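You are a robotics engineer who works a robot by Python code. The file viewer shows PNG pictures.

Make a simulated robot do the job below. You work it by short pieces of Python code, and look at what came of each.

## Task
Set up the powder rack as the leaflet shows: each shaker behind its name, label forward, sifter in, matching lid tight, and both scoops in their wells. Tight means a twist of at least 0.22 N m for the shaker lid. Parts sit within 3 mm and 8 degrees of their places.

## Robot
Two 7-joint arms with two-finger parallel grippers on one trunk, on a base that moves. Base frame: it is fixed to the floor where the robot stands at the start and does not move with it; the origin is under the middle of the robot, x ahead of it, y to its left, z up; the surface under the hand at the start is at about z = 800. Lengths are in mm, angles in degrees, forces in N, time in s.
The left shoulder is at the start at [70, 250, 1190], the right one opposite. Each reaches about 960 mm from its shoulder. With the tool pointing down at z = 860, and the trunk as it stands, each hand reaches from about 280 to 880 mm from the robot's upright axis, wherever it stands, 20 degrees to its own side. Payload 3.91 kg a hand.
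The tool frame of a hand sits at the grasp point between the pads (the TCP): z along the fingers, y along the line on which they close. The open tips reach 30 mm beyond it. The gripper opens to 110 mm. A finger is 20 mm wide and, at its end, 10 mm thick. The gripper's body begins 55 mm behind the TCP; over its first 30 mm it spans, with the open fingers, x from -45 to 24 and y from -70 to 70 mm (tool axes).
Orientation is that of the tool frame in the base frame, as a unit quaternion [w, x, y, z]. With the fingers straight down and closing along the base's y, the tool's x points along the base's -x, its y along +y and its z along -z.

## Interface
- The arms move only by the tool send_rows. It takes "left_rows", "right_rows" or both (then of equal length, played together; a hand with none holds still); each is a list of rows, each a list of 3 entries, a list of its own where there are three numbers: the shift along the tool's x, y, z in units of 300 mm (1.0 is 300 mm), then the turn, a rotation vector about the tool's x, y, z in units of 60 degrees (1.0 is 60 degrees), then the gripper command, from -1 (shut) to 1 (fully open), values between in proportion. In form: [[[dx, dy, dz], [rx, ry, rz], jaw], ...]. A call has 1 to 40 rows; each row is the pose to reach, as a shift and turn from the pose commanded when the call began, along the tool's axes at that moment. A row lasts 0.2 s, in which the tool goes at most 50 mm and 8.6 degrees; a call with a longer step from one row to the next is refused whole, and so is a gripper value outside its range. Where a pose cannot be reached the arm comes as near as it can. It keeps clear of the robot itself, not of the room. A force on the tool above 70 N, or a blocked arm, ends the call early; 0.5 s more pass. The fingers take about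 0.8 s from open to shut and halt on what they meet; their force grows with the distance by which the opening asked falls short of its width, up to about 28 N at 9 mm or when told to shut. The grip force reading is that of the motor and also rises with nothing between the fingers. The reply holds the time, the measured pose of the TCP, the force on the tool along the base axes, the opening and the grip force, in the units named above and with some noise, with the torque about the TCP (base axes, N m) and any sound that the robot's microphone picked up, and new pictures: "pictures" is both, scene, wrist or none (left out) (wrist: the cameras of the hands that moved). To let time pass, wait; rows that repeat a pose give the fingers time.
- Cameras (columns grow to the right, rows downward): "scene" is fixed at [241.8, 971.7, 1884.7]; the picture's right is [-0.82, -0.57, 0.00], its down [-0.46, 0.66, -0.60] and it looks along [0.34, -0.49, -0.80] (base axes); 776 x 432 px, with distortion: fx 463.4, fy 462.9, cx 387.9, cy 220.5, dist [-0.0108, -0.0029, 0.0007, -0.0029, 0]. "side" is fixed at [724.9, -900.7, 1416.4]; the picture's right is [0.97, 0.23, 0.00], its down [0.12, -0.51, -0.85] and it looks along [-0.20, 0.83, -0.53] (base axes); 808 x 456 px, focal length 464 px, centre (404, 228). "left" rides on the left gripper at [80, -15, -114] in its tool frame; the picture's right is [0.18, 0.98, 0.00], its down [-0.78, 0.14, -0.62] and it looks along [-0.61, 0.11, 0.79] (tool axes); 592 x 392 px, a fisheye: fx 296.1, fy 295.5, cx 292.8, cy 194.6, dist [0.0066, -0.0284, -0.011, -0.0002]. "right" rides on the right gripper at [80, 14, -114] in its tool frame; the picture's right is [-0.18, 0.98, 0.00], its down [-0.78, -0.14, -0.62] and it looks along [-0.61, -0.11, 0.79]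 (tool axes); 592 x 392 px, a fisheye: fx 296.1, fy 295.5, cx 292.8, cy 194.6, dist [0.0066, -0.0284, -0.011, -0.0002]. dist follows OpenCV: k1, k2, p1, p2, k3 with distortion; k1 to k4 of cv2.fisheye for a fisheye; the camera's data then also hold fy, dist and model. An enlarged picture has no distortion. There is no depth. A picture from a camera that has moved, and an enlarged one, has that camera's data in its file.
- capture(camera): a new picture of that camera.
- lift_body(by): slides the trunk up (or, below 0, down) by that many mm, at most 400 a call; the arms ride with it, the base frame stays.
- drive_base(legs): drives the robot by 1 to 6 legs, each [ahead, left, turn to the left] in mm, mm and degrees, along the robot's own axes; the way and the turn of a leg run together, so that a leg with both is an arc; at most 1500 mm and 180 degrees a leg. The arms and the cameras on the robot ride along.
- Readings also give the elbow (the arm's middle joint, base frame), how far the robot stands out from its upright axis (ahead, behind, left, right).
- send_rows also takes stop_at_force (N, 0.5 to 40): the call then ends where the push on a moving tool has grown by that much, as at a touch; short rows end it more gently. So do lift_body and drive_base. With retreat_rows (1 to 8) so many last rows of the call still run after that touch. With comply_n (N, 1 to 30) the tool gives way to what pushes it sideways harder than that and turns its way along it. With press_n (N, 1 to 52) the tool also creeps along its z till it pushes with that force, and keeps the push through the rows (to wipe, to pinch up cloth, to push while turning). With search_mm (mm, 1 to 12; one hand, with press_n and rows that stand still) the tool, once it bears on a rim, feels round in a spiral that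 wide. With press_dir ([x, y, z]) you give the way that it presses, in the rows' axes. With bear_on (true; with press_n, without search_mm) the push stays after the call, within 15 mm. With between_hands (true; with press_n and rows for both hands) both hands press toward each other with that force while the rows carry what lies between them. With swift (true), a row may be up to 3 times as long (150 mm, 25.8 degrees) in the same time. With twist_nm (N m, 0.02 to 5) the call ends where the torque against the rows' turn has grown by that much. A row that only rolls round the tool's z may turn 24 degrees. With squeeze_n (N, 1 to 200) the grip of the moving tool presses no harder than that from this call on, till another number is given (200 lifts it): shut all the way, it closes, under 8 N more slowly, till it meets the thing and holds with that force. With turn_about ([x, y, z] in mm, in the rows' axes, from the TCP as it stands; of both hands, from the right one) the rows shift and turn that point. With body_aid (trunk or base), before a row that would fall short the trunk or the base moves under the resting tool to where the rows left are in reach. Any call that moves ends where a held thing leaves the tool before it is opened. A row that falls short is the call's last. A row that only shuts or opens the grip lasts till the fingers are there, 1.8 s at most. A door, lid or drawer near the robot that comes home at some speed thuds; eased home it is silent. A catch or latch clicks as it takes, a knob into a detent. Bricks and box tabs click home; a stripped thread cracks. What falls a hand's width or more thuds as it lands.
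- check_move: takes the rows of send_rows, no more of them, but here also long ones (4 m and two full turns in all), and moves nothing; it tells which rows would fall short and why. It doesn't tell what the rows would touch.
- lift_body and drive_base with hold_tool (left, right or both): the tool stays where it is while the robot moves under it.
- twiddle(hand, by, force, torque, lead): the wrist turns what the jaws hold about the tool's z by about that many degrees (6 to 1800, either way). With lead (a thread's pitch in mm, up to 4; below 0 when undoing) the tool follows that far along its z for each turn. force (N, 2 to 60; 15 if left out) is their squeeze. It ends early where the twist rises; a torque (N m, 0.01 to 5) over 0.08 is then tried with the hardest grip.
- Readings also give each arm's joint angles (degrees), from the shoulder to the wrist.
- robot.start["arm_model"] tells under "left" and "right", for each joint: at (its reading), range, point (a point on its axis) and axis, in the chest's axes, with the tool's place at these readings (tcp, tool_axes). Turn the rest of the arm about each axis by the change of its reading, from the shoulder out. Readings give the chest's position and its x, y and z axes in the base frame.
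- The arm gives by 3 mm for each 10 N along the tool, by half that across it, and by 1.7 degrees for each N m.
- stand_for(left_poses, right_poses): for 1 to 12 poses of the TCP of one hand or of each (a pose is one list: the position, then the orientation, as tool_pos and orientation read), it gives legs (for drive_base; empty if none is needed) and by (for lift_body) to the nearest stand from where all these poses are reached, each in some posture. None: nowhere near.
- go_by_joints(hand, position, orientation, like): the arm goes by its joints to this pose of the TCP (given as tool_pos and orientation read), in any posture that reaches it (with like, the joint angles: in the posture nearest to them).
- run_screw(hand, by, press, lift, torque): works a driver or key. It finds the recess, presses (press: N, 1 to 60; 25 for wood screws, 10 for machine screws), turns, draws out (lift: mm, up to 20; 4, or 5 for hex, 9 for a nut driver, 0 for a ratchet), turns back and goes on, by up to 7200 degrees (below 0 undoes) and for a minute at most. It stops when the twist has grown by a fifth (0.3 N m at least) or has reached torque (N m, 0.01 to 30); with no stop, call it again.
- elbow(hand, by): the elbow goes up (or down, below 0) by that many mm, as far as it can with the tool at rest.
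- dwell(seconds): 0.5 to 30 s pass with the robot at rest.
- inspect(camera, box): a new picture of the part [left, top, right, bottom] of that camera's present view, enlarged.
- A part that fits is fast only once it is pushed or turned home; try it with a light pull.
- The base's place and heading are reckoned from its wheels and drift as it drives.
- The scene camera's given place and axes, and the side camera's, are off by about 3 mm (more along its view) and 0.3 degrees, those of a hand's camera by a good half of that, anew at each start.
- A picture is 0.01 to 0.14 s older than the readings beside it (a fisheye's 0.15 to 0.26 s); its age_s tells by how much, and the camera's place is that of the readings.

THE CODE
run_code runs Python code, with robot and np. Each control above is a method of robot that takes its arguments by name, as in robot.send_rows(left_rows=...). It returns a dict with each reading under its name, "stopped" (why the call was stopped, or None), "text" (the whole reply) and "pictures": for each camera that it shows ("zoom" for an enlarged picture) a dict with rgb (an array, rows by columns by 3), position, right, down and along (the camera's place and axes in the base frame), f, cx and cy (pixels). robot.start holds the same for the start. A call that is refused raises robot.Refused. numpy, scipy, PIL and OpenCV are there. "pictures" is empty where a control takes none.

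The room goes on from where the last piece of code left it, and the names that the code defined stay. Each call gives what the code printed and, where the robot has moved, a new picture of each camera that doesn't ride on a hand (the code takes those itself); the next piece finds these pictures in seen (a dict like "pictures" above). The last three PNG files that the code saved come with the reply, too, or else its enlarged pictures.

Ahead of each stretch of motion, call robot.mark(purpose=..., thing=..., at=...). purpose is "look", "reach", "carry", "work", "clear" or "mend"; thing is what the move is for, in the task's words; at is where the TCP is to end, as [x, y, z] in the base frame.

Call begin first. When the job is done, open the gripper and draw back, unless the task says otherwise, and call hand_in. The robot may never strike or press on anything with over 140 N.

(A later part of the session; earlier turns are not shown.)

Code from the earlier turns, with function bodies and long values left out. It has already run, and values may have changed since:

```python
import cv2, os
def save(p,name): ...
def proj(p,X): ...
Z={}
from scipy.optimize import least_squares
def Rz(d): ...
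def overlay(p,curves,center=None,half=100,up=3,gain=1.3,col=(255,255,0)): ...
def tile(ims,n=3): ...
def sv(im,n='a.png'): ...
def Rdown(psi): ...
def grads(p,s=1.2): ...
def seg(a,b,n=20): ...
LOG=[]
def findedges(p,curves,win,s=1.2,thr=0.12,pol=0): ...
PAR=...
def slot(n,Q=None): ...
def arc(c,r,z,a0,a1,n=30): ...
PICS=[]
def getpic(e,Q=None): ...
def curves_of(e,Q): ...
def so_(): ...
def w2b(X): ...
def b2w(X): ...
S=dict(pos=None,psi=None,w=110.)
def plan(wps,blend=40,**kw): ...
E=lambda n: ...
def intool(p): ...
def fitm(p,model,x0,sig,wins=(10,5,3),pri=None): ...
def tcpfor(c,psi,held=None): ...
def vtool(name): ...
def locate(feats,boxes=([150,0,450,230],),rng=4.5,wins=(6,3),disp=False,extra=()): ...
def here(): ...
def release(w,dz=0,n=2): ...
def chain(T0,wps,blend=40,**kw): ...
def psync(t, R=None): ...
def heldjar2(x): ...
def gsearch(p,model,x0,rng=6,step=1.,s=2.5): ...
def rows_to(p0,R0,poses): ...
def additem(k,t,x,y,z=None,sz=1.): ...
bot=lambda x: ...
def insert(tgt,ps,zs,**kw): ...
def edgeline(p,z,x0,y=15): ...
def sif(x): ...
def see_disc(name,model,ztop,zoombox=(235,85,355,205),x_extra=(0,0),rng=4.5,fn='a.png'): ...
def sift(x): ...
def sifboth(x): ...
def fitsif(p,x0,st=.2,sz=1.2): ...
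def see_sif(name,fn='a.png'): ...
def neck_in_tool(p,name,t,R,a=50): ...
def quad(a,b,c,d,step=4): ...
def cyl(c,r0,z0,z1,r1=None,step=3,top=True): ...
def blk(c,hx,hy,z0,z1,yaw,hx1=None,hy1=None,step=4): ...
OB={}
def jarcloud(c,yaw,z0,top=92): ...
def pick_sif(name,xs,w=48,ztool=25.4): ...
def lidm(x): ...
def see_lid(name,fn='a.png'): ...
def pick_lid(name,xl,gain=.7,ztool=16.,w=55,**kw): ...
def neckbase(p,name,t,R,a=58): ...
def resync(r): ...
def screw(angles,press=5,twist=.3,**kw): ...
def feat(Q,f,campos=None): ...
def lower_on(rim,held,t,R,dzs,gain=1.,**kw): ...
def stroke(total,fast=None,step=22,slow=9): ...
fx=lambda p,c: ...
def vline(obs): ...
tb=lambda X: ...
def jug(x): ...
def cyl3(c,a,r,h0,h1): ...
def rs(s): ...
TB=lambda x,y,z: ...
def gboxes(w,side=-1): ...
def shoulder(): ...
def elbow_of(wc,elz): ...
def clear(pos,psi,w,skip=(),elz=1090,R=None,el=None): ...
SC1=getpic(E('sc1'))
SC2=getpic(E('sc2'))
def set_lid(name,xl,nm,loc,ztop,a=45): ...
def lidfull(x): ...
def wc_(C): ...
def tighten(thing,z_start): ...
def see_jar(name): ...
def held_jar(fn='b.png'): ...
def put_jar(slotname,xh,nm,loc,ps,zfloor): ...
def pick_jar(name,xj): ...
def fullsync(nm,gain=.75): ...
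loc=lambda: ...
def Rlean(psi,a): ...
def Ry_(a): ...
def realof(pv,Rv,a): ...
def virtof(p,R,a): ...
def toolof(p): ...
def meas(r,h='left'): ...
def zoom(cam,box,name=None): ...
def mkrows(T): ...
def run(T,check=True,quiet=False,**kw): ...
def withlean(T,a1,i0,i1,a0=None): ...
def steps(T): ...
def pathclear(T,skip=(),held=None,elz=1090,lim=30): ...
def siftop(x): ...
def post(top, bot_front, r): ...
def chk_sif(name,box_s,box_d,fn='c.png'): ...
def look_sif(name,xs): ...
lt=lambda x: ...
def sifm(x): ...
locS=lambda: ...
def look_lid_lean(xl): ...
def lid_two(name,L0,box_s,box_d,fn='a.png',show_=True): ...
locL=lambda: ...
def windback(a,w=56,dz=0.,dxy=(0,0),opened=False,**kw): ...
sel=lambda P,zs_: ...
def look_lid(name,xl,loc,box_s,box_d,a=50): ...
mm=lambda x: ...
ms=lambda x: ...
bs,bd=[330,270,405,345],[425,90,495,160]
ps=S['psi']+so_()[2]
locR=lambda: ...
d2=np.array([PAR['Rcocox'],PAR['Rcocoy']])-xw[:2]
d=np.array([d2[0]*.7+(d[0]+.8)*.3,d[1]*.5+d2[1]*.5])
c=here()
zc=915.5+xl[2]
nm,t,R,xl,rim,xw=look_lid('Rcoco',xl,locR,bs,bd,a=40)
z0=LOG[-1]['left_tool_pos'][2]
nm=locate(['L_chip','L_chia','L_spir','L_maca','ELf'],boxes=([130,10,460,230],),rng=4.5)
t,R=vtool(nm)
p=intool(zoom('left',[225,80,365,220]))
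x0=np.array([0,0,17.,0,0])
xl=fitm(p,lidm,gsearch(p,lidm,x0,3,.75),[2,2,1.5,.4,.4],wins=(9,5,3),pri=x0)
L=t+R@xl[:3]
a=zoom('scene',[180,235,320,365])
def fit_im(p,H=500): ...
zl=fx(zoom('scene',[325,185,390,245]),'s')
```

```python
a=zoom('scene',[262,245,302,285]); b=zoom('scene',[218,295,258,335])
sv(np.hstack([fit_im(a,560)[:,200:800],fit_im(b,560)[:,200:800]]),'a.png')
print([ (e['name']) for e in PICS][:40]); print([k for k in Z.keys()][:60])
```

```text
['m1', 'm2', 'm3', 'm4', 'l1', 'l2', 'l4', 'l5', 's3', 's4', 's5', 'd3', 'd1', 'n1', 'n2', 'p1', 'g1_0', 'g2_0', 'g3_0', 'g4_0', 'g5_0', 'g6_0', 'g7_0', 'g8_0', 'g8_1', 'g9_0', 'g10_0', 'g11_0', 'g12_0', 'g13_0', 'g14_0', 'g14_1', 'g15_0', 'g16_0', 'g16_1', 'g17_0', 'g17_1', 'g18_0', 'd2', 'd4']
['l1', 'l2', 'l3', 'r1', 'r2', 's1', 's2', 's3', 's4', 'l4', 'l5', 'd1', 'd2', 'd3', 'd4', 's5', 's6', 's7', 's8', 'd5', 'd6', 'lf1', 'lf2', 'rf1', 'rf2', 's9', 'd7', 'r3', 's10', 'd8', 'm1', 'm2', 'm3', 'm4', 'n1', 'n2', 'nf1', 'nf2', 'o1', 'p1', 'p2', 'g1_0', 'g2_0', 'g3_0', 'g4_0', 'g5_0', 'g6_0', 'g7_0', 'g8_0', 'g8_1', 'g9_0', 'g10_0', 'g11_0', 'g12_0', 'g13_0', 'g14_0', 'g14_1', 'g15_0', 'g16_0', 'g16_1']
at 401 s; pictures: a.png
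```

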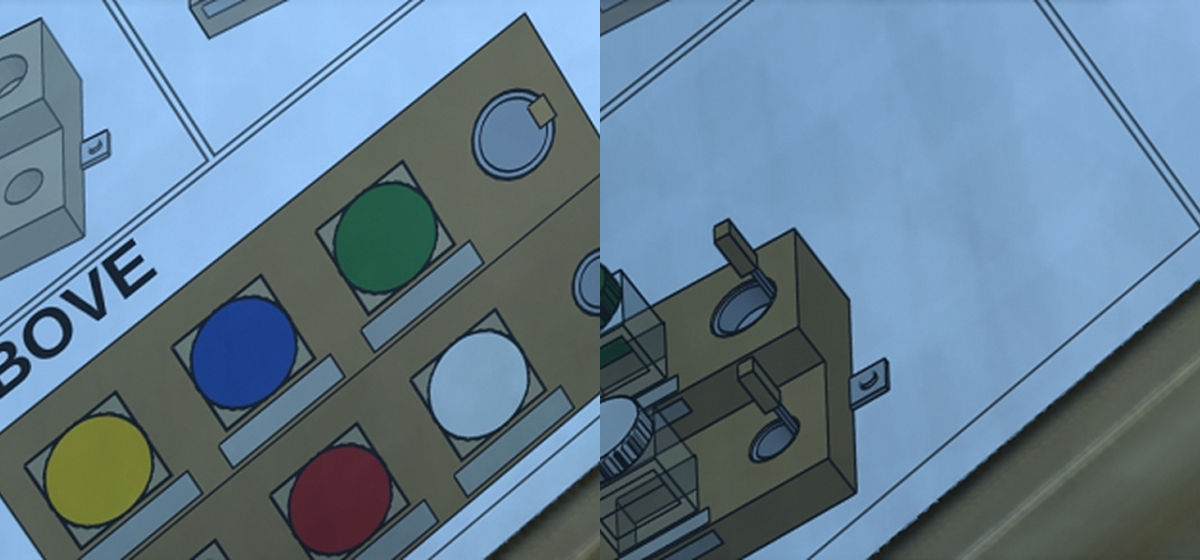

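```python
def scoop_curves(x,campos,full=False):
    # x: cx,cy,ztop(cup),ro,ri,phi,d,h,zg(top of grip),zb(bottom of cup); z up
    c=x[:2]; k=np.degrees(np.arctan2(c[1]-campos[1],c[0]-campos[0]))
    cs=[arc(c,x[3],x[2],0,354,60),arc(c,x[4],x[2],0,354,60),arc(c,x[3],x[9],k+110,k+250,30)]
    g=np.r_[c,0]+Rz(x[5])@[x[6],0,0]; K=[g+Rz(x[5])@[a*x[7],b*x[7],0] for a,b in((1,1),(1,-1),(-1,-1),(-1,1))]
    for i in range(4):
        cs.append(seg(K[i]+[0,0,x[8]],K[(i+1)%4]+[0,0,x[8]],10)); cs.append(seg(K[i]+[0,0,x[8]],K[i]+[0,0,x[8]-34],12))
    return cs
xL=np.array([769.5,378.5,822.5,18.2,15,172,15,5,884,801]); xS=np.array([655.7,-466.3,821.5,14,11,172,12.3,5,884,801])
rim2=lambda p,x0,sig:fitm(p,lambda y:[arc(y,y[3],y[2],0,354,60),arc(y,y[4],y[2],0,354,60)],x0[:5],sig,wins=(8,5,3))
xL[:5]=rim2(zl,xL,[3,3,.3,1,1])
xS[:5]=rim2(SC1,xS,[3,3,.3,1,1])
zsd=fx(zoom('side',[400,375,460,440]),'d'); zss=fx(zoom('scene',[503,55,543,95]),'s')
ims=[overlay(zl,scoop_curves(xL,zl['position']),center=[*xL[:2],845],half=110,up=2.6,gain=1.4,col=(255,0,0)),overlay(SC1,scoop_curves(xS,SC1['position']),up=572/SC1['rgb'].shape[0],gain=1.4,col=(255,0,0))[:572,:572]]
ims+=[overlay(q,scoop_curves(xS,q['position']),center=[*xS[:2],845],half=220,up=1.3,gain=1.3,col=(255,0,0)) for q in (zsd,zss)]
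sv(tile(ims,2),'a.png')
```

```text
fit [769.14 377.19 822.51  18.09  15.21] med 0.87 ok 0.84
fit [ 656.89 -466.88  821.51   14.52   11.41] med 0.21 ok 0.78
at 401 s; pictures: a.png
```

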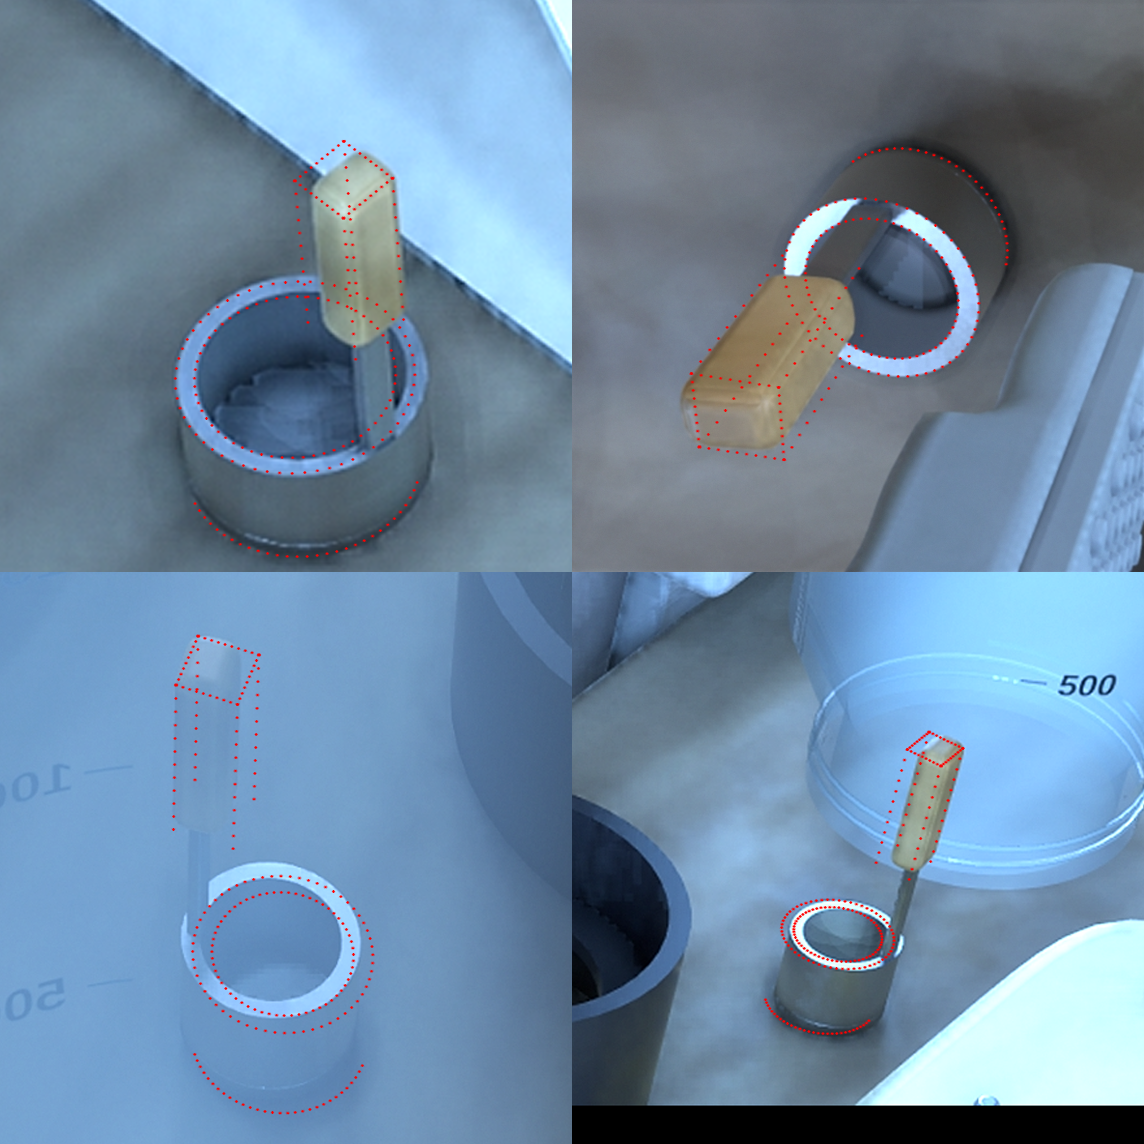

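```python
def fitmulti(pm,x0,sig,wins=(10,6,3),pri=None):
    x=np.array(x0,float); sig=np.array(sig,float); pri=np.array(x0 if pri is None else pri,float)
    for p,_ in pm: grads(p,1.2)
    for win in wins:
        eds=[findedges(p,m(x),win) for p,m in pm]
        def res(y):
            r=[(y-pri)/sig]; res.s=[]
            for (p,m),ed in zip(pm,eds):
                ok=np.concatenate([e[0] for e in ed]); tg=np.vstack([e[1] for e in ed]); n=np.vstack([e[2] for e in ed])
                d=((proj(p,np.vstack(m(y)))-tg)*n).sum(1)[ok]; r.append(np.sign(d)*np.sqrt(np.log1p((d/1.5)**2))*.7); res.s.append((round(float(np.median(abs(d))),2),round(float(ok.mean()),2)))
            return np.concatenate(r)
        x=least_squares(res,x,x_scale=sig).x; res(x)
    print('fit',x,res.s); return x
rr=lambda y:[arc(y,y[3],y[2],0,354,60),arc(y,y[4],y[2],0,354,60)]
y=fitmulti([(zsd,rr),(zss,rr)],[655.0,-466.3,823.5,14.2,11.3],[2,2,2,.5,.5],wins=(10,6,4))
xS[:5]=y; xS[6]=y[3]-1.5
xL[2]=y[2]; xL[:5]=rim2(zl,np.r_[768,378,y[2],18.4,15.4],[3,3,.1,1,1]); xL[6]=xL[3]-1.5
ims=[overlay(zl,scoop_curves(xL,zl['position']),center=[*xL[:2],845],half=110,up=2.6,gain=1.4,col=(255,0,0))]
ims+=[overlay(q,scoop_curves(xS,q['position']),center=[*xS[:2],845],half=220,up=1.3,gain=1.3,col=(255,0,0)) for q in (zsd,zss)]
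sv(tile(ims,3),'a.png')
OB['Rcoco']=np.vstack([jarcloud(slot('coco'),-8,813,94),cyl(slot('coco'),24,891,910)])
for nme,x in (('scoopL',xL),('scoopS',xS)):
    g=x[:2]+(Rz(x[5])@[x[6],0,0])[:2]; print(nme,g)
    for psi in (-188,-98,-8,82):
        for a in (-25,-15,0,15,25):
            p,R_=realof([*g,888],Rdown(psi),a); print(psi,a,[clear(p,psi,30,(nme,),elz,R=R_)[:2] for elz in ((1100,1220) if nme=='scoopL' else (1090,))])
```

```text
fit [ 654.65 -465.78  822.95   14.42   11.39] [(0.24, 0.92), (0.74, 0.96)]
fit [768.3  376.6  822.95  18.92  15.88] med 0.18 ok 0.84
scoopL [751.05 379.03]
-188 -25 [[('blLeaf', (0.0, 'body')), ('wall', (5.8, 'cam'))], [('blLeaf', (0.0, 'body')), ('wall', (5.8, 'cam'))]]
-188 -15 [[('blLeaf', (0.0, 'body')), ('wall', (26.2, 'cam'))], [('blLeaf', (0.0, 'body')), ('wall', (26.2, 'cam'))]]
-188 0 [[('blLeaf', (5.2, 'body')), ('blBase', (55.7, 'tip+'))], [('blLeaf', (5.2, 'body')), ('blBase', (55.7, 'tip+'))]]
-188 15 [[('blLeaf', (7.3, 'fing+')), ('blBase', (53.4, 'tip+'))], [('blLeaf', (7.3, 'fing+')), ('blBase', (53.4, 'tip+'))]]
-188 25 [[('blLeaf', (7.3, 'fing+')), ('blBase', (52.0, 'tip+'))], [('blLeaf', (7.3, 'fing+')), ('blBase', (52.0, 'tip+'))]]
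-98 -25 [[('smLeaf', (0.0, 'cam')), ('blLeaf', (27.4, 'tip-'))], [('smLeaf', (0.0, 'cam')), ('blLeaf', (27.4, 'tip-'))]]
-98 -15 [[('smLeaf', (15.0, 'cam')), ('blLeaf', (23.6, 'box'))], [('smLeaf', (15.0, 'cam')), ('blLeaf', (23.6, 'box'))]]
-98 0 [[('blLeaf', (12.1, 'box')), ('smLeaf', (51.9, 'cam'))], [('blLeaf', (12.1, 'box')), ('smLeaf', (51.9, 'cam'))]]
-98 15 [[('blLeaf', (0.0, 'body')), ('blBase', (56.5, 'tip-'))], [('blLeaf', (0.0, 'body')), ('blBase', (56.5, 'tip-'))]]
-98 25 [[('blLeaf', (0.0, 'fing+')), ('blBase', (56.2, 'tip-'))], [('blLeaf', (0.0, 'fing+')), ('blBase', (56.2, 'tip-'))]]
-8 -25 [[('blLeaf', (7.3, 'fing-')), ('blBase', (52.0, 'tip-'))], [('blLeaf', (7.3, 'fing-')), ('blBase', (52.0, 'tip-'))]]
-8 -15 [[('blLeaf', (7.3, 'fing-')), ('blBase', (53.4, 'tip-'))], [('blLeaf', (7.3, 'fing-')), ('blBase', (53.4, 'tip-'))]]
-8 0 [[('blLeaf', (5.2, 'body')), ('blBase', (55.7, 'tip-'))], [('blLeaf', (5.2, 'body')), ('blBase', (55.7, 'tip-'))]]
-8 15 [[('blLeaf', (0.0, 'body')), ('blBase', (53.4, 'tip-'))], [('blLeaf', (0.0, 'body')), ('blBase', (53.4, 'tip-'))]]
-8 25 [[('blLeaf', (0.0, 'body')), ('wall', (42.4, 'wrist'))], [('blLeaf', (0.0, 'body')), ('wall', (43.5, 'wrist'))]]
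82 -25 [[('blLeaf', (0.0, 'fing-')), ('blBase', (56.2, 'tip+'))], [('blLeaf', (0.0, 'fing-')), ('blBase', (56.2, 'tip+'))]]
82 -15 [[('blLeaf', (0.0, 'body')), ('blBase', (56.5, 'tip+'))], [('blLeaf', (0.0, 'body')), ('blBase', (56.5, 'tip+'))]]
82 0 [[('blLeaf', (13.8, 'body')), ('blBase', (57.6, 'tip+'))], [('blLeaf', (13.8, 'body')), ('blBase', (57.6, 'tip+'))]]
82 15 [[('blLeaf', (25.3, 'cam')), ('blBase', (59.4, 'tip+'))], [('blLeaf', (25.3, 'cam')), ('blBase', (59.4, 'tip+'))]]
82 25 [[('smLeaf', (23.5, 'wrist')), ('blLeaf', (27.4, 'tip+'))], [('smLeaf', (23.3, 'wrist')), ('blLeaf', (27.4, 'tip+'))]]
scoopS [ 641.86 -463.98]
-188 -25 [[('wall', (0.0, 'cam')), ('jug', (0.0, 'body'))]]
-188 -15 [[('jug', (0.0, 'body')), ('wall', (16.5, 'cam'))]]
-188 0 [[('jug', (0.0, 'body')), ('collar', (35.7, 'tip-'))]]
-188 15 [[('jug', (0.0, 'body')), ('collar', (35.7, 'tip-'))]]
-188 25 [[('jug', (2.8, 'body')), ('blender', (30.4, 'box'))]]
-98 -25 [[('blender', (28.9, 'body')), ('collar', (37.1, 'fing+'))]]
-98 -15 [[('jug', (22.3, 'box')), ('blender', (37.3, 'body'))]]
-98 0 [[('jug', (0.0, 'box')), ('collar', (38.7, 'tip+'))]]
-98 15 [[('jug', (0.0, 'body')), ('collar', (38.4, 'tip+'))]]
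-98 25 [[('jug', (0.0, 'car+')), ('collar', (38.8, 'tip+'))]]
-8 -25 [[('jug', (2.8, 'body')), ('blender', (30.5, 'body'))]]
-8 -15 [[('jug', (0.0, 'body')), ('collar', (35.7, 'tip+'))]]
-8 0 [[('jug', (0.0, 'body')), ('collar', (35.7, 'tip+'))]]
-8 15 [[('jug', (0.0, 'body')), ('collar', (36.3, 'tip+'))]]
-8 25 [[('jug', (0.0, 'body')), ('wall', (17.3, 'wrist'))]]
82 -25 [[('jug', (0.0, 'car-')), ('collar', (38.8, 'tip-'))]]
82 -15 [[('jug', (0.0, 'body')), ('collar', (38.4, 'tip-'))]]
82 0 [[('jug', (7.4, 'flange')), ('collar', (38.7, 'tip-'))]]
82 15 [[('jug', (12.7, 'cam')), ('blender', (37.3, 'body'))]]
82 25 [[('jug', (26.9, 'cam')), ('blender', (28.9, 'body'))]]
at 401 s; pictures: a.png
```

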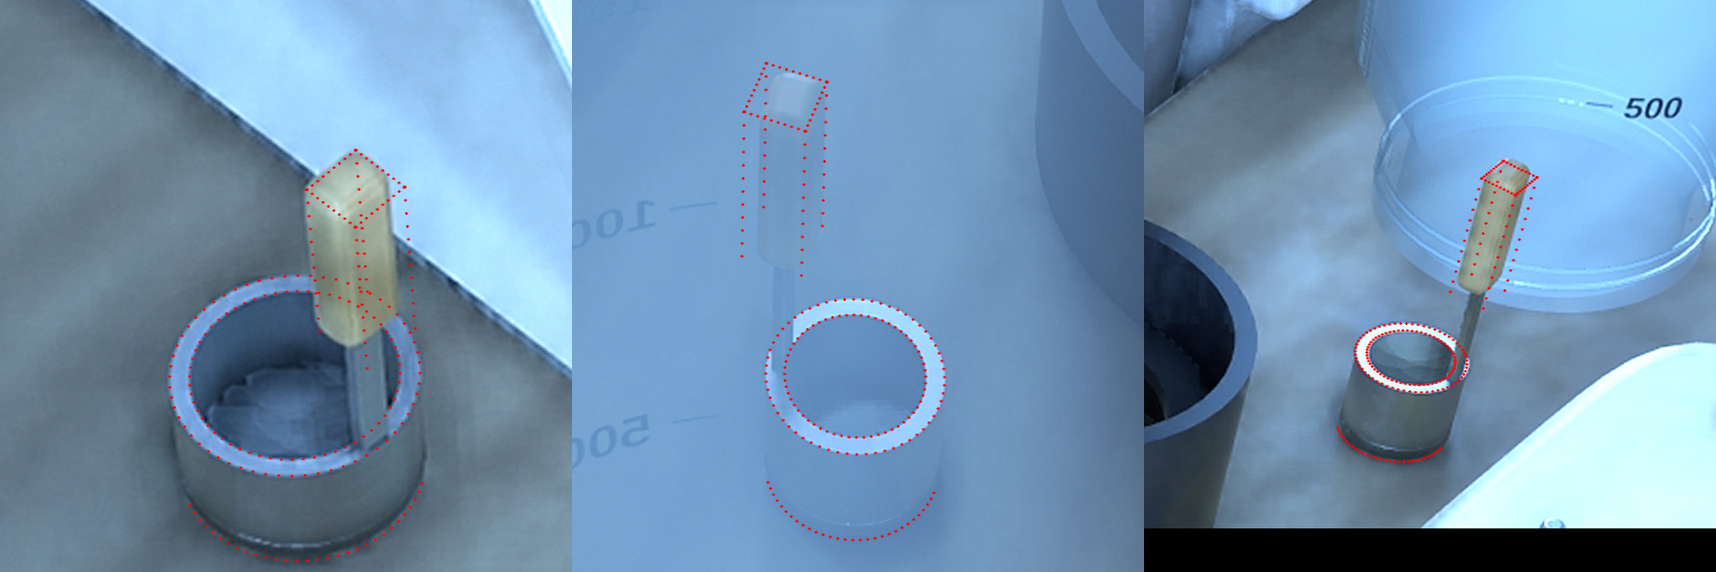

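```python
xL[6]=16.8; xS[6]=12.3
gL=xL[:2]+(Rz(xL[5])@[xL[6],0,0])[:2]; gS=xS[:2]+(Rz(xS[5])@[xS[6],0,0])[:2]
OB['scoopL']=np.vstack([cyl(xL[:2],19,801,823),blk(gL,5,5,823,886,-8,step=2)]); OB['scoopS']=np.vstack([cyl(xS[:2],14.5,801,823),blk(gS,5,5,823,886,-8,step=2)])
fullsync(nm); S['w']=0; c=here(); ps=S['psi']+so_()[2]; ps=(ps+180)%360-180; S['psi']=ps-so_()[2]; print(c,ps); assert abs(c[2]-927)<1
pq=-98; T0=release(57,1,2)
T=chain(T0,[[c[0],c[1],968,ps,57,.8],[c[0]+12,c[1]-70,985,ps+8,52],[650,410,970,pq,40],[gL[0]-22,gL[1]+5,940,pq,36,.8],[gL[0]-2,gL[1]+1,926,pq,36,.6]],blend=[20,40,60,15])
T=withlean(T,-8,5,len(T)-4); steps(T)
for elz in (1120,1250): v=pathclear(T[2:],skip=('Rcoco',),elz=elz)
for z in (926,905,886):
    p,R_=realof([*gL,z],Rdown(pq),-8); print(z,clear(p,pq,34,('scoopL',),1200,R=R_)[:2])
print(robot.check_move(left_rows=mkrows(T))['text'][:300])
```

```text
fullsync [-0.61 -0.92 -0.4 ] [0.05 0.07 0.55]
[553.51 597.71 927.  ] -124.21460567545364
rows 15 max step 42.3 mm 5.4 deg
clearance [('scoopL', (13.8, 'tip+', [747.0, 381.0, 928.0, -98.0])), ('Rspir', (18.2, 'fing+', [554.0, 594.0, 954.0, -124.0])), ('blLeaf', (26.1, 'body', [749.0, 380.0, 927.0, -98.0]))]
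clearance [('scoopL', (13.8, 'tip+', [747.0, 381.0, 928.0, -98.0])), ('Rspir', (18.2, 'fing+', [554.0, 594.0, 954.0, -124.0])), ('blLeaf', (26.1, 'body', [749.0, 380.0, 927.0, -98.0]))]
926 [('blLeaf', (25.4, 'body')), ('smLeaf', (38.6, 'cam'))]
905 [('blLeaf', (23.1, 'box')), ('smLeaf', (35.2, 'cam'))]
886 [('blLeaf', (14.2, 'box')), ('smLeaf', (32.6, 'cam'))]
every row is in reach
at 401 s; pictures: scene, side
```

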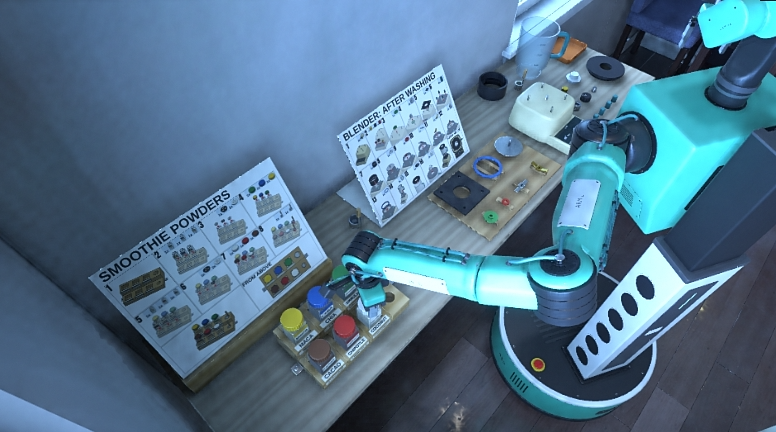

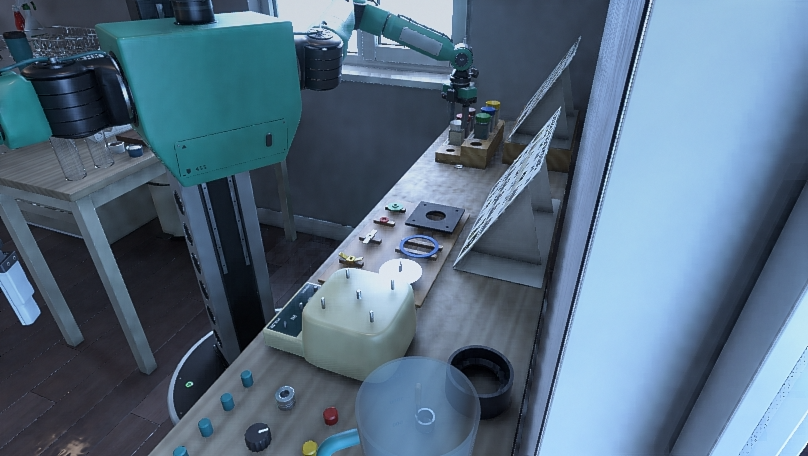

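```python
T=withlean(T,-11,5,len(T)-4,a0=0); steps(T); assert pathclear(T[2:],skip=('Rcoco',),elz=1200)>10
p,R_=realof([*gL,886],Rdown(pq),-11); print(clear(p,pq,34,('scoopL',),1200,R=R_)[:2])
robot.mark(purpose='reach',thing='large scoop',at=list(w2b(np.array([*gL,886.]))))
run(T)
def vdown(p):
    # the picture in an upright frame at the (virtual) TCP: x,y as the tool's x,-y... z up
    q=intool(p); F=np.diag([1.,-1,-1])
    for k in('position','right','down','along'): q[k]=F@q[k]
    return q
zz=zoom('left',[245,55,385,195]); q=vdown(zz); t,R=toolof(zz); t=b2w(t); R=Rz(so_()[2])@R; RU=R@np.diag([1.,-1,-1])
c0=RU.T@(np.array([*xL[:2],xL[2]])-t); ph=xL[5]-np.degrees(np.arctan2(RU[1,0],RU[0,0])); print(c0,ph)
x=np.r_[c0,18.9,15.9,ph,16.8,5,c0[2]+62.5,c0[2]-22]
sv(overlay(q,scoop_curves(x,q['position']),up=1.5,gain=1.5,col=(255,0,0)),'a.png')
```

```text
rows 15 max step 42.3 mm 5.5 deg
clearance [('scoopL', (13.5, 'tip+', [747.0, 381.0, 928.0, -98.0])), ('Rspir', (18.2, 'fing+', [554.0, 594.0, 954.0, -124.0])), ('blLeaf', (28.9, 'tip+', [745.0, 381.0, 930.0, -98.0]))]
[('blLeaf', (17.5, 'box')), ('smLeaf', (24.8, 'cam'))]
t 404.2 pos [750.59 389.69 923.54] psi -97.3 tilt [-0.01  0.35] w 36.7 gf 0.1 F [0.7, 0.0, -0.6] T [-0.02, -0.01, 0.0] q [69.6, 110.9, -89.4, 92.9, 107.9, -69.5, -82.8] stop None
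{"left joints allow a turn about the tool's z of": [90.0, -260.0]}
world [752.84 382.19 923.54] cmd [749.66 379.94 926.  ] elbow [ 419.55  517.37 1229.1 ]
[  -2.38  -18.16 -101.24] 89.70960116715308
at 404 s; pictures: scene, side, a.png
```

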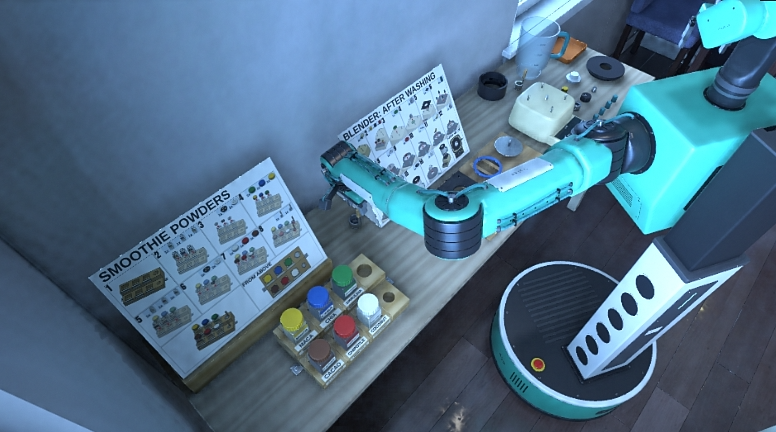

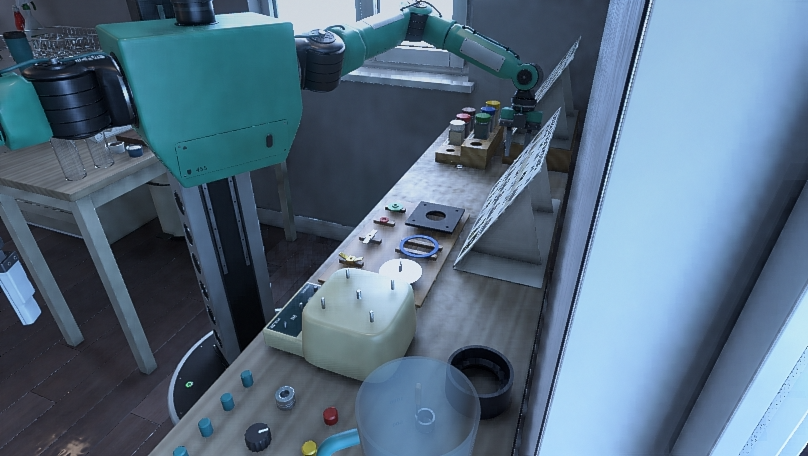

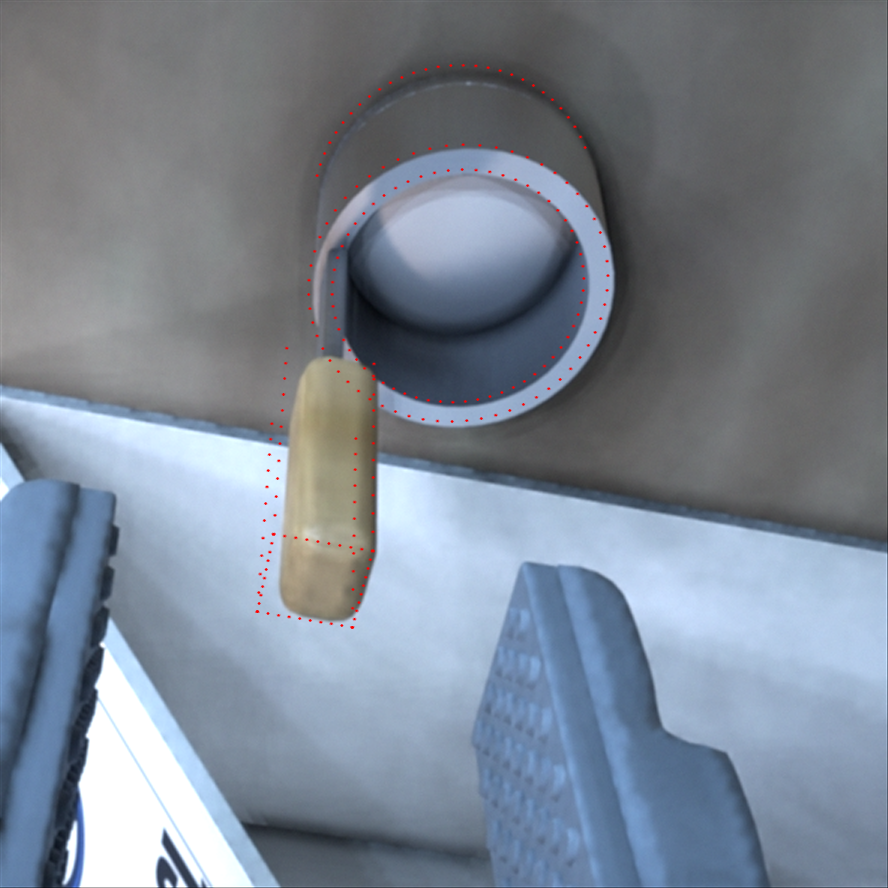

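```python
cupm=lambda y,ro:[arc(y,ro,y[2],-130,60,50),arc(y,ro-3,y[2],-130,40,50),arc(y,ro,y[2],185,230,10)]
y=fitm(q,lambda y:cupm(y,18.9),c0,[2,2,.8],wins=(8,5,3)); print(y)
hx,hy=y[0],y[1]+16.5; print('handle in upright tool frame',hx,hy)
ps=S['psi']+so_()[2]; RU0=Rdown(ps)@np.diag([1.,-1,-1])
psync(np.array([*xL[:2],xL[2]])-RU0@y); c=here(); g=c+RU0@[(hx-1.0)*.85,hy*.85,y[2]+63]
mid=c+(g-c)*[.9,.9,.35]; mid2=c+(g-c)*[1,1,.8]
robot.mark(purpose='reach',thing='large scoop',at=list(w2b(g)))
run([[*mid,ps,34],[*mid2,ps,28],[*g,ps,22],[*g,ps,0]],check=False,squeeze_n=15)
zz=zoom('left',[245,65,385,205]); q=vdown(zz); y0=np.array([1.,-16.5,-63])
yL=fitm(q,lambda y:cupm(y,18.9),gsearch(q,lambda y:cupm(y,18.9),y0,3,.75),[2,2,.8],wins=(8,5,3),pri=y0)
sv(overlay(q,cupm(yL,18.9)+[arc(yL,18.9,yL[2]-21,-70,50)],up=1.3,gain=1.5,col=(255,0,0)),'a.png')
```

```text
fit [  -2.31  -18.79 -100.24] med 0.27 ok 1.00
[  -2.31  -18.79 -100.24]
handle in upright tool frame -2.314324231578179 -2.2867415884181312
psync [ 0.35  1.57 -2.81]
t 406.1 pos [752.19 388.09 886.76] psi -97.2 tilt [0.05 0.1 ] w 8.4 gf 18.8 F [-0.3, -0.1, 0.5] T [-0.01, -0.01, -0.03] q [68.5, 108.7, -93.6, 91.5, 108.6, -64.1, -83.8] stop None
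{"left joints allow a turn about the tool's z of": [90.0, -260.0]}
world [754.43 380.58 886.76] cmd [751.55 378.45 885.95] elbow [ 429.3  511.6 1225.1]
fit [  1.06 -15.8  -63.34] med 0.25 ok 0.95
at 406 s; pictures: scene, side, a.png
```

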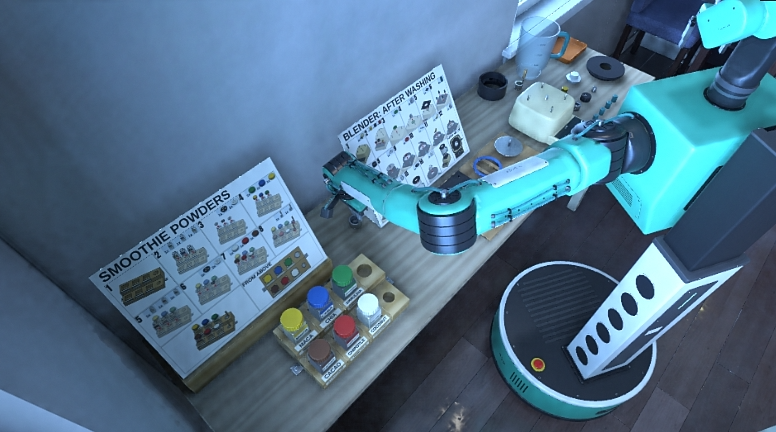

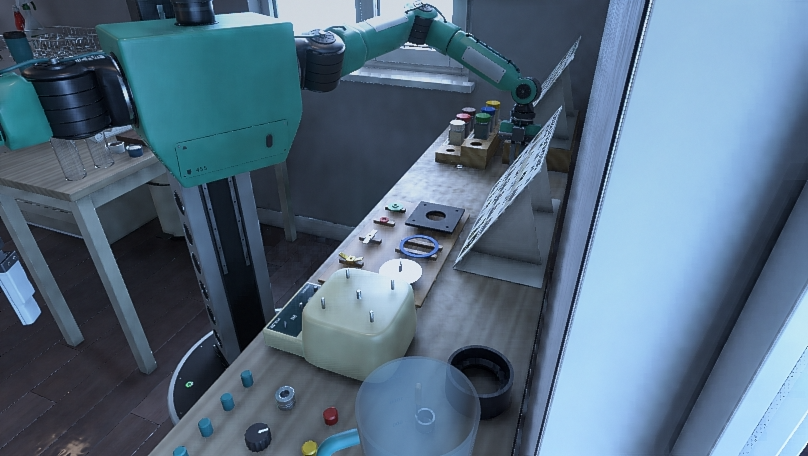

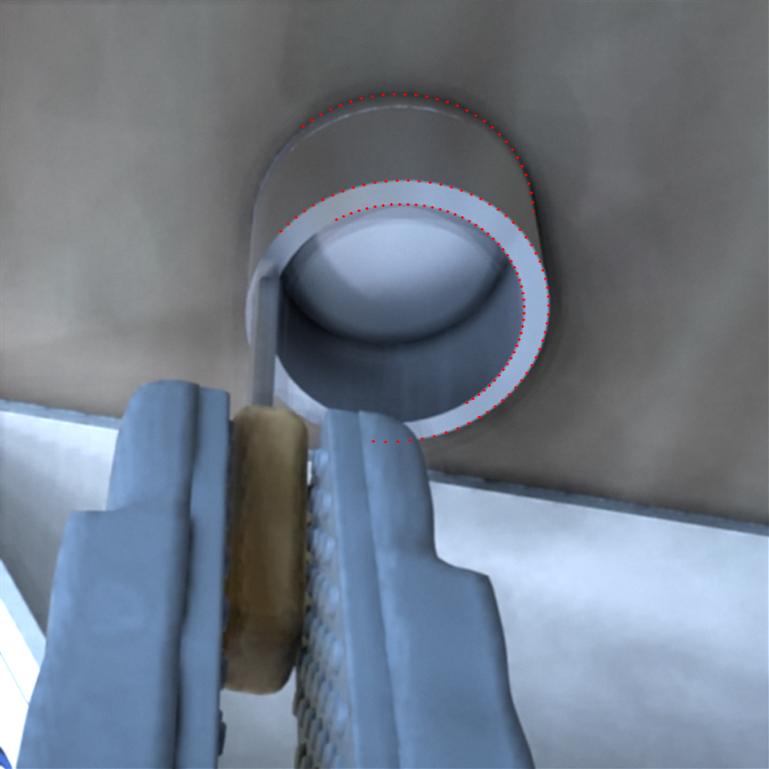

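```python
OB.pop('scoopL'); c=here(); ps=S['psi']+so_()[2]; pr=PAR['ryaw']
hL=np.array([yL[0],-yL[1],-yL[2]]); HELD=np.array([hL[0],hL[1],0]); t=np.array(tcpfor(slot('wl'),pr))
T=plan([[c[0]-2,c[1]+2,925,ps,0,.7],[700,400,975,ps+12,0],[t[0]+8,t[1]-35,992,pr-14,0],[*t,988,pr,0,.8],[*t,969,pr,0,.6]],blend=[20,40,25,10])
steps(T); assert pathclear(T[1:],held=(9,35,86),skip=('blBase',),elz=1200)>5
robot.mark(purpose='carry',thing='large scoop',at=list(w2b(np.array([*t,932.]))))
run(T)
locW=lambda: locate(['L_spir','L_coco','ws','ELr','EHr','ELf'],boxes=([130,0,460,230],),rng=4.5)
def look_cup(h,ro,well,loc,box_d,rw):
    nm=loc(); t,R=vtool(nm); F=np.diag([1.,-1,-1])
    zz=zoom('left',[245,45,385,185]); q=vdown(zz); y0=F@h
    y=fitm(q,lambda y:cupm(y,ro),y0,[1,1,.3],wins=(6,4,3),pri=y0)
    w0=F@(R.T@(slot(well)-t)); wm=lambda w:[arc(w,rw,w[2],-55,55,40)]
    w=fitm(q,wm,w0,[1,.7,.05],wins=(5,3),pri=w0); print('well map',w0)
    cw=t+R@(F@y); b=fx(zoom('side',box_d),'d')
    sm=lambda y:[arc(y,ro,y[2],0,354,60),arc(y,ro-3,y[2],10,170,30)]
    ys=fitm(b,sm,cw,[1.5,.2,1.5],wins=(6,4,3),pri=cw)
    wz=fitm(b,lambda w:[arc(w,rw,w[2],190,350,40)],slot(well),[1,.1,1],wins=(4,3))
    e=E(nm)
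    sv(tile([overlay(getpic(e),curves_of(e,PAR),up=1,gain=1.2,col=(255,0,0)),overlay(q,cupm(y,ro)+wm(w),up=1,gain=1.5,col=(255,0,0)),overlay(b,sm(ys)+[arc(wz,rw,wz[2],0,354,60)],center=slot(well)+[0,0,25],half=148,up=2,gain=1.4,col=(255,0,0))],3),'a.png')
    d=(R@(F@(w-y)))[:2]-(R[:2,2]*0); print('cup',cw,'side',ys,'well(side)',wz,'| hand d',d,'side dx',wz[0]-ys[0],'tilt',np.degrees(R[:2,2]))
    return nm,t,R,F@y,d,ys,wz
nm,t,R,hL,d,ys,wz=look_cup(hL,18.9,'wl',locW,[440,115,510,175],19.5)
```

```text
rows 17 max step 41.5 mm 7.6 deg
clearance [('blLeaf', (8.4, 'held', [734.0, 386.0, 937.0, -94.0])), ('rack', (12.3, 'held', [627.0, 503.0, 969.0, -8.0])), ('Rspir', (26.6, 'held', [627.0, 503.0, 976.0, -8.0]))]
t 409.8 pos [627.11 508.87 970.06] psi -7.5 tilt [-0.05  0.26] w 8.3 gf 18.4 F [-0.4, 0.0, -0.4] T [-0.05, 0.01, -0.01] q [64.5, 137.5, -92.7, 109.1, 102.4, -54.3, -2.0] stop None
{"left joints allow a turn about the tool's z of": [170.0, -210.0]}
world [630.25 502.28 970.06] cmd [626.54 502.93 969.  ] elbow [ 248.3   524.84 1307.2 ]
coarse [0.53 0.   0.  ]
{'ng60_0': 0.3, 'ng60_1': -0.22, 'ng60_2': 0.31, 'ng60_3': -0.01, 'ng60_4': -0.0, 'ng60_5': -0.02}
{'g60_0': (0.3, 0.56)}
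['g60_0'] tool [629.79 503.35 970.85] psi -7.99 tilt [-0.16  0.25]
fit [  1.01 -15.89 -63.4 ] med 0.25 ok 0.95
fit [   3.95  -14.59 -100.34] med 0.41 ok 1.00
well map [   3.86  -14.55 -100.34]
fit [630.61 519.48 906.03] med 0.41 ok 0.84
fit [627.75 518.72 870.42] med 0.23 ok 1.00
cup [630.82 519.49 907.51] side [630.61 519.48 906.03] well(side) [627.75 518.72 870.42] | hand d [-3.19 -0.72] side dx -2.853336976910782 tilt [-0.16  0.25]
at 410 s; pictures: scene, side, a.png
```

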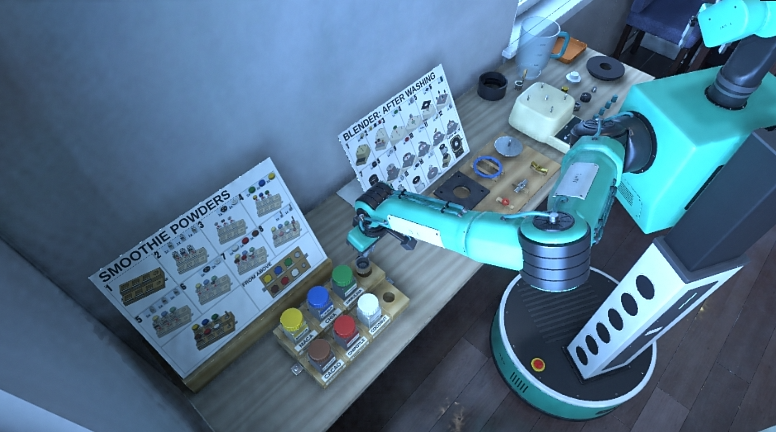

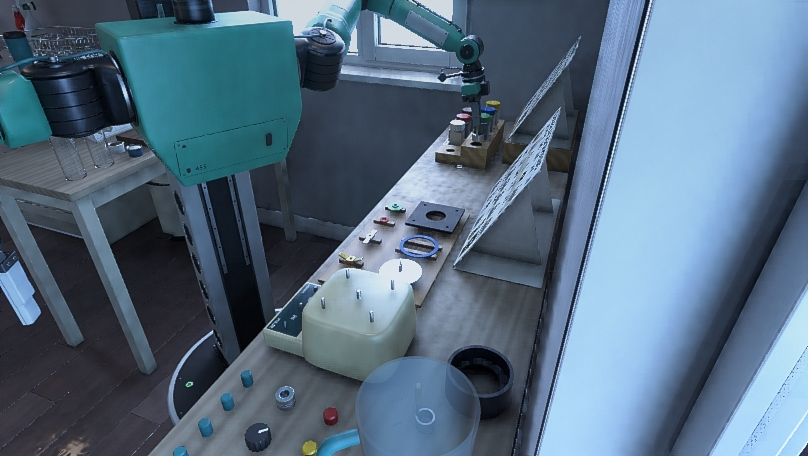

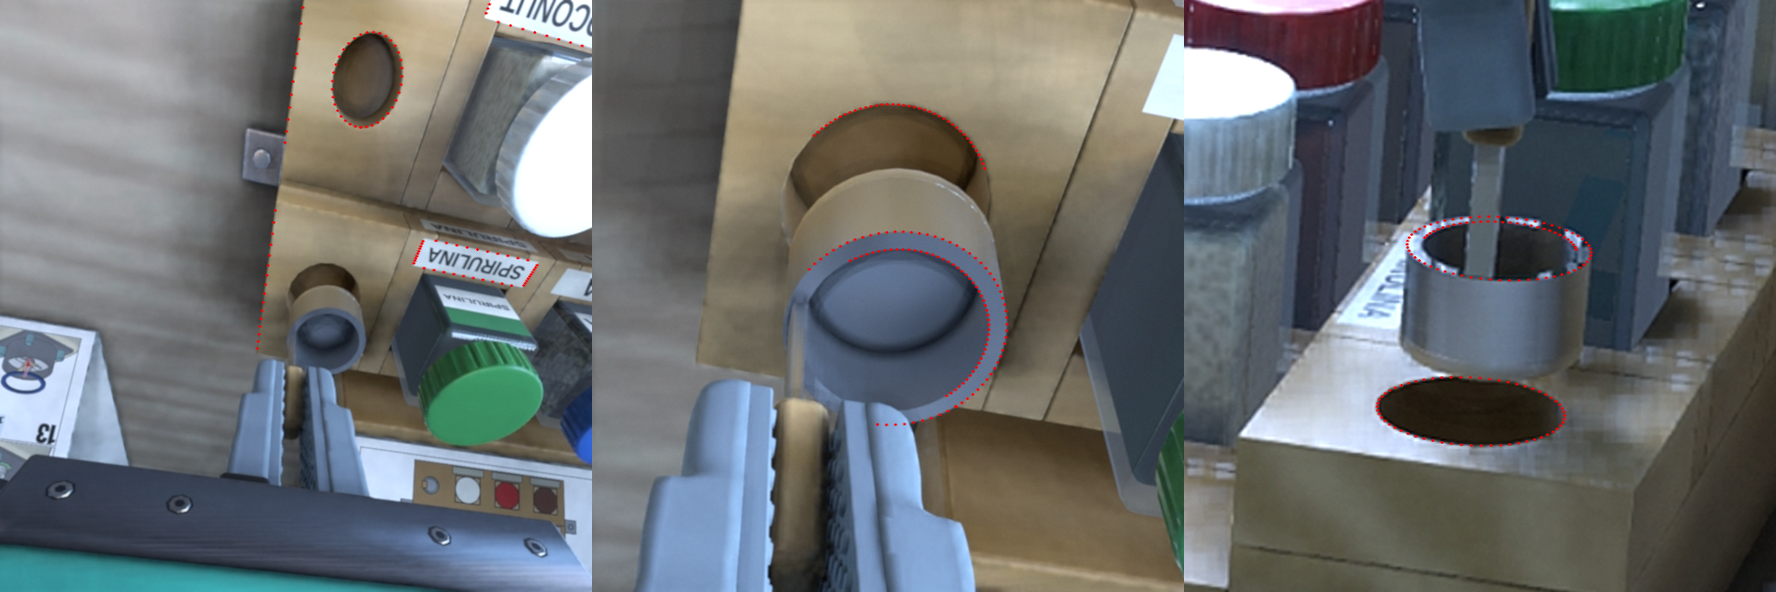

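```python
t[2]-=.6; psync(t,R); c=here(); ps=S['psi']+so_()[2]
insert(c[:2]+.85*np.array([-3.0,-.75]),ps,[c[2]-3.5,c[2]-8,c[2]-11])
nm,t,R,hL,d,ys,wz=look_cup(hL,18.9,'wl',locW,[440,115,510,175],19.5)
d=np.array([(d[0]+wz[0]-ys[0])/2,d[1]]); print(d); assert np.hypot(*d)<1.7
t[2]-=.5; psync(t,R); c=here(); zs_=846.6+22.1+hL[2]
insert(c[:2]+.75*d,ps,[c[2]-2,c[2]-5.5,c[2]-10,c[2]-15,zs_+7,zs_+3,zs_,zs_-1.5],stop_at_force=4)
nm,t,R,hL2,d,ys,wz=look_cup(hL,18.9,'wl',locW,[440,115,510,175],19.5)
```

```text
psync [3.25 0.42 1.25]
rot err [0.25 0.17 0.04]
t 410.9 pos [624.61 507.27 959.66] psi -7.5 tilt [-0.05  0.26] w 8.3 gf 19.3 F [0.7, 0.1, -0.5] T [-0.01, -0.01, 0.0] q [64.7, 137.1, -94.2, 109.3, 101.6, -52.9, -1.6] stop None
{"left joints allow a turn about the tool's z of": [170.0, -210.0]}
world [627.73 500.7  959.66] cmd [627.24 502.71 959.25] elbow [ 250.5   525.92 1302.6 ]
coarse [0.53 0.   0.  ]
{'ng61_0': 0.1, 'ng61_1': 0.07, 'ng61_2': -0.32, 'ng61_3': -0.0, 'ng61_4': 0.01, 'ng61_5': -0.02}
{'g61_0': (0.25, 0.56)}
['g61_0'] tool [627.61 502.19 959.46] psi -8.00 tilt [-0.14  0.28]
fit [  0.98 -15.91 -63.48] med 0.24 ok 0.95
fit [  1.97 -16.08 -88.96] med 0.50 ok 1.00
well map [  1.94 -15.98 -88.96]
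fit [629.03 518.39 895.43] med 0.28 ok 0.72
fit [627.71 518.72 870.4 ] med 0.25 ok 1.00
cup [628.7  518.39 896.06] side [629.03 518.39 895.43] well(side) [627.71 518.72 870.4 ] | hand d [-1.02  0.44] side dx -1.3195877369626032 tilt [-0.14  0.28]
[-1.17  0.44]
psync [ 0.38 -0.51 -0.29]
rot err [0.28 0.14 0.03]
t 412.8 pos [621.2  507.66 933.48] psi -7.6 tilt [0.18 0.26] w 8.3 gf 18.7 F [2.0, 0.0, 1.9] T [-0.02, -0.1, -0.03] q [65.4, 135.7, -98.2, 108.9, 99.7, -49.4, -1.0] stop None
{"left joints allow a turn about the tool's z of": [170.0, -210.0]}
world [624.33 501.11 933.48] cmd [626.74 502.52 930.68] elbow [ 258.93  529.86 1299.9 ]
coarse [0.51 0.   1.5 ]
{'ng62_0': 0.58, 'ng62_1': 0.92, 'ng62_2': -0.38, 'ng62_3': 0.01, 'ng62_4': 0.0, 'ng62_5': -0.02}
{'g62_0': (0.33, 0.56)}
['g62_0'] tool [625.12 502.72 932.89] psi -8.07 tilt [0.23 0.26]
fit [  0.92 -15.88 -63.52] med 0.18 ok 0.73
fit [ -0.01 -15.97 -62.4 ] med 0.31 ok 1.00
well map [ -0.1  -15.89 -62.4 ]
fit [627.63 518.86 870.67] med 0.71 ok 0.81
fit [627.92 518.72 870.7 ] med 0.77 ok 1.00
cup [626.7  518.86 869.45] side [627.63 518.86 870.67] well(side) [627.92 518.72 870.7 ] | hand d [ 0.93 -0.04] side dx 0.29617474706265057 tilt [0.23 0.26]
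at 413 s; pictures: scene, side, a.png
```

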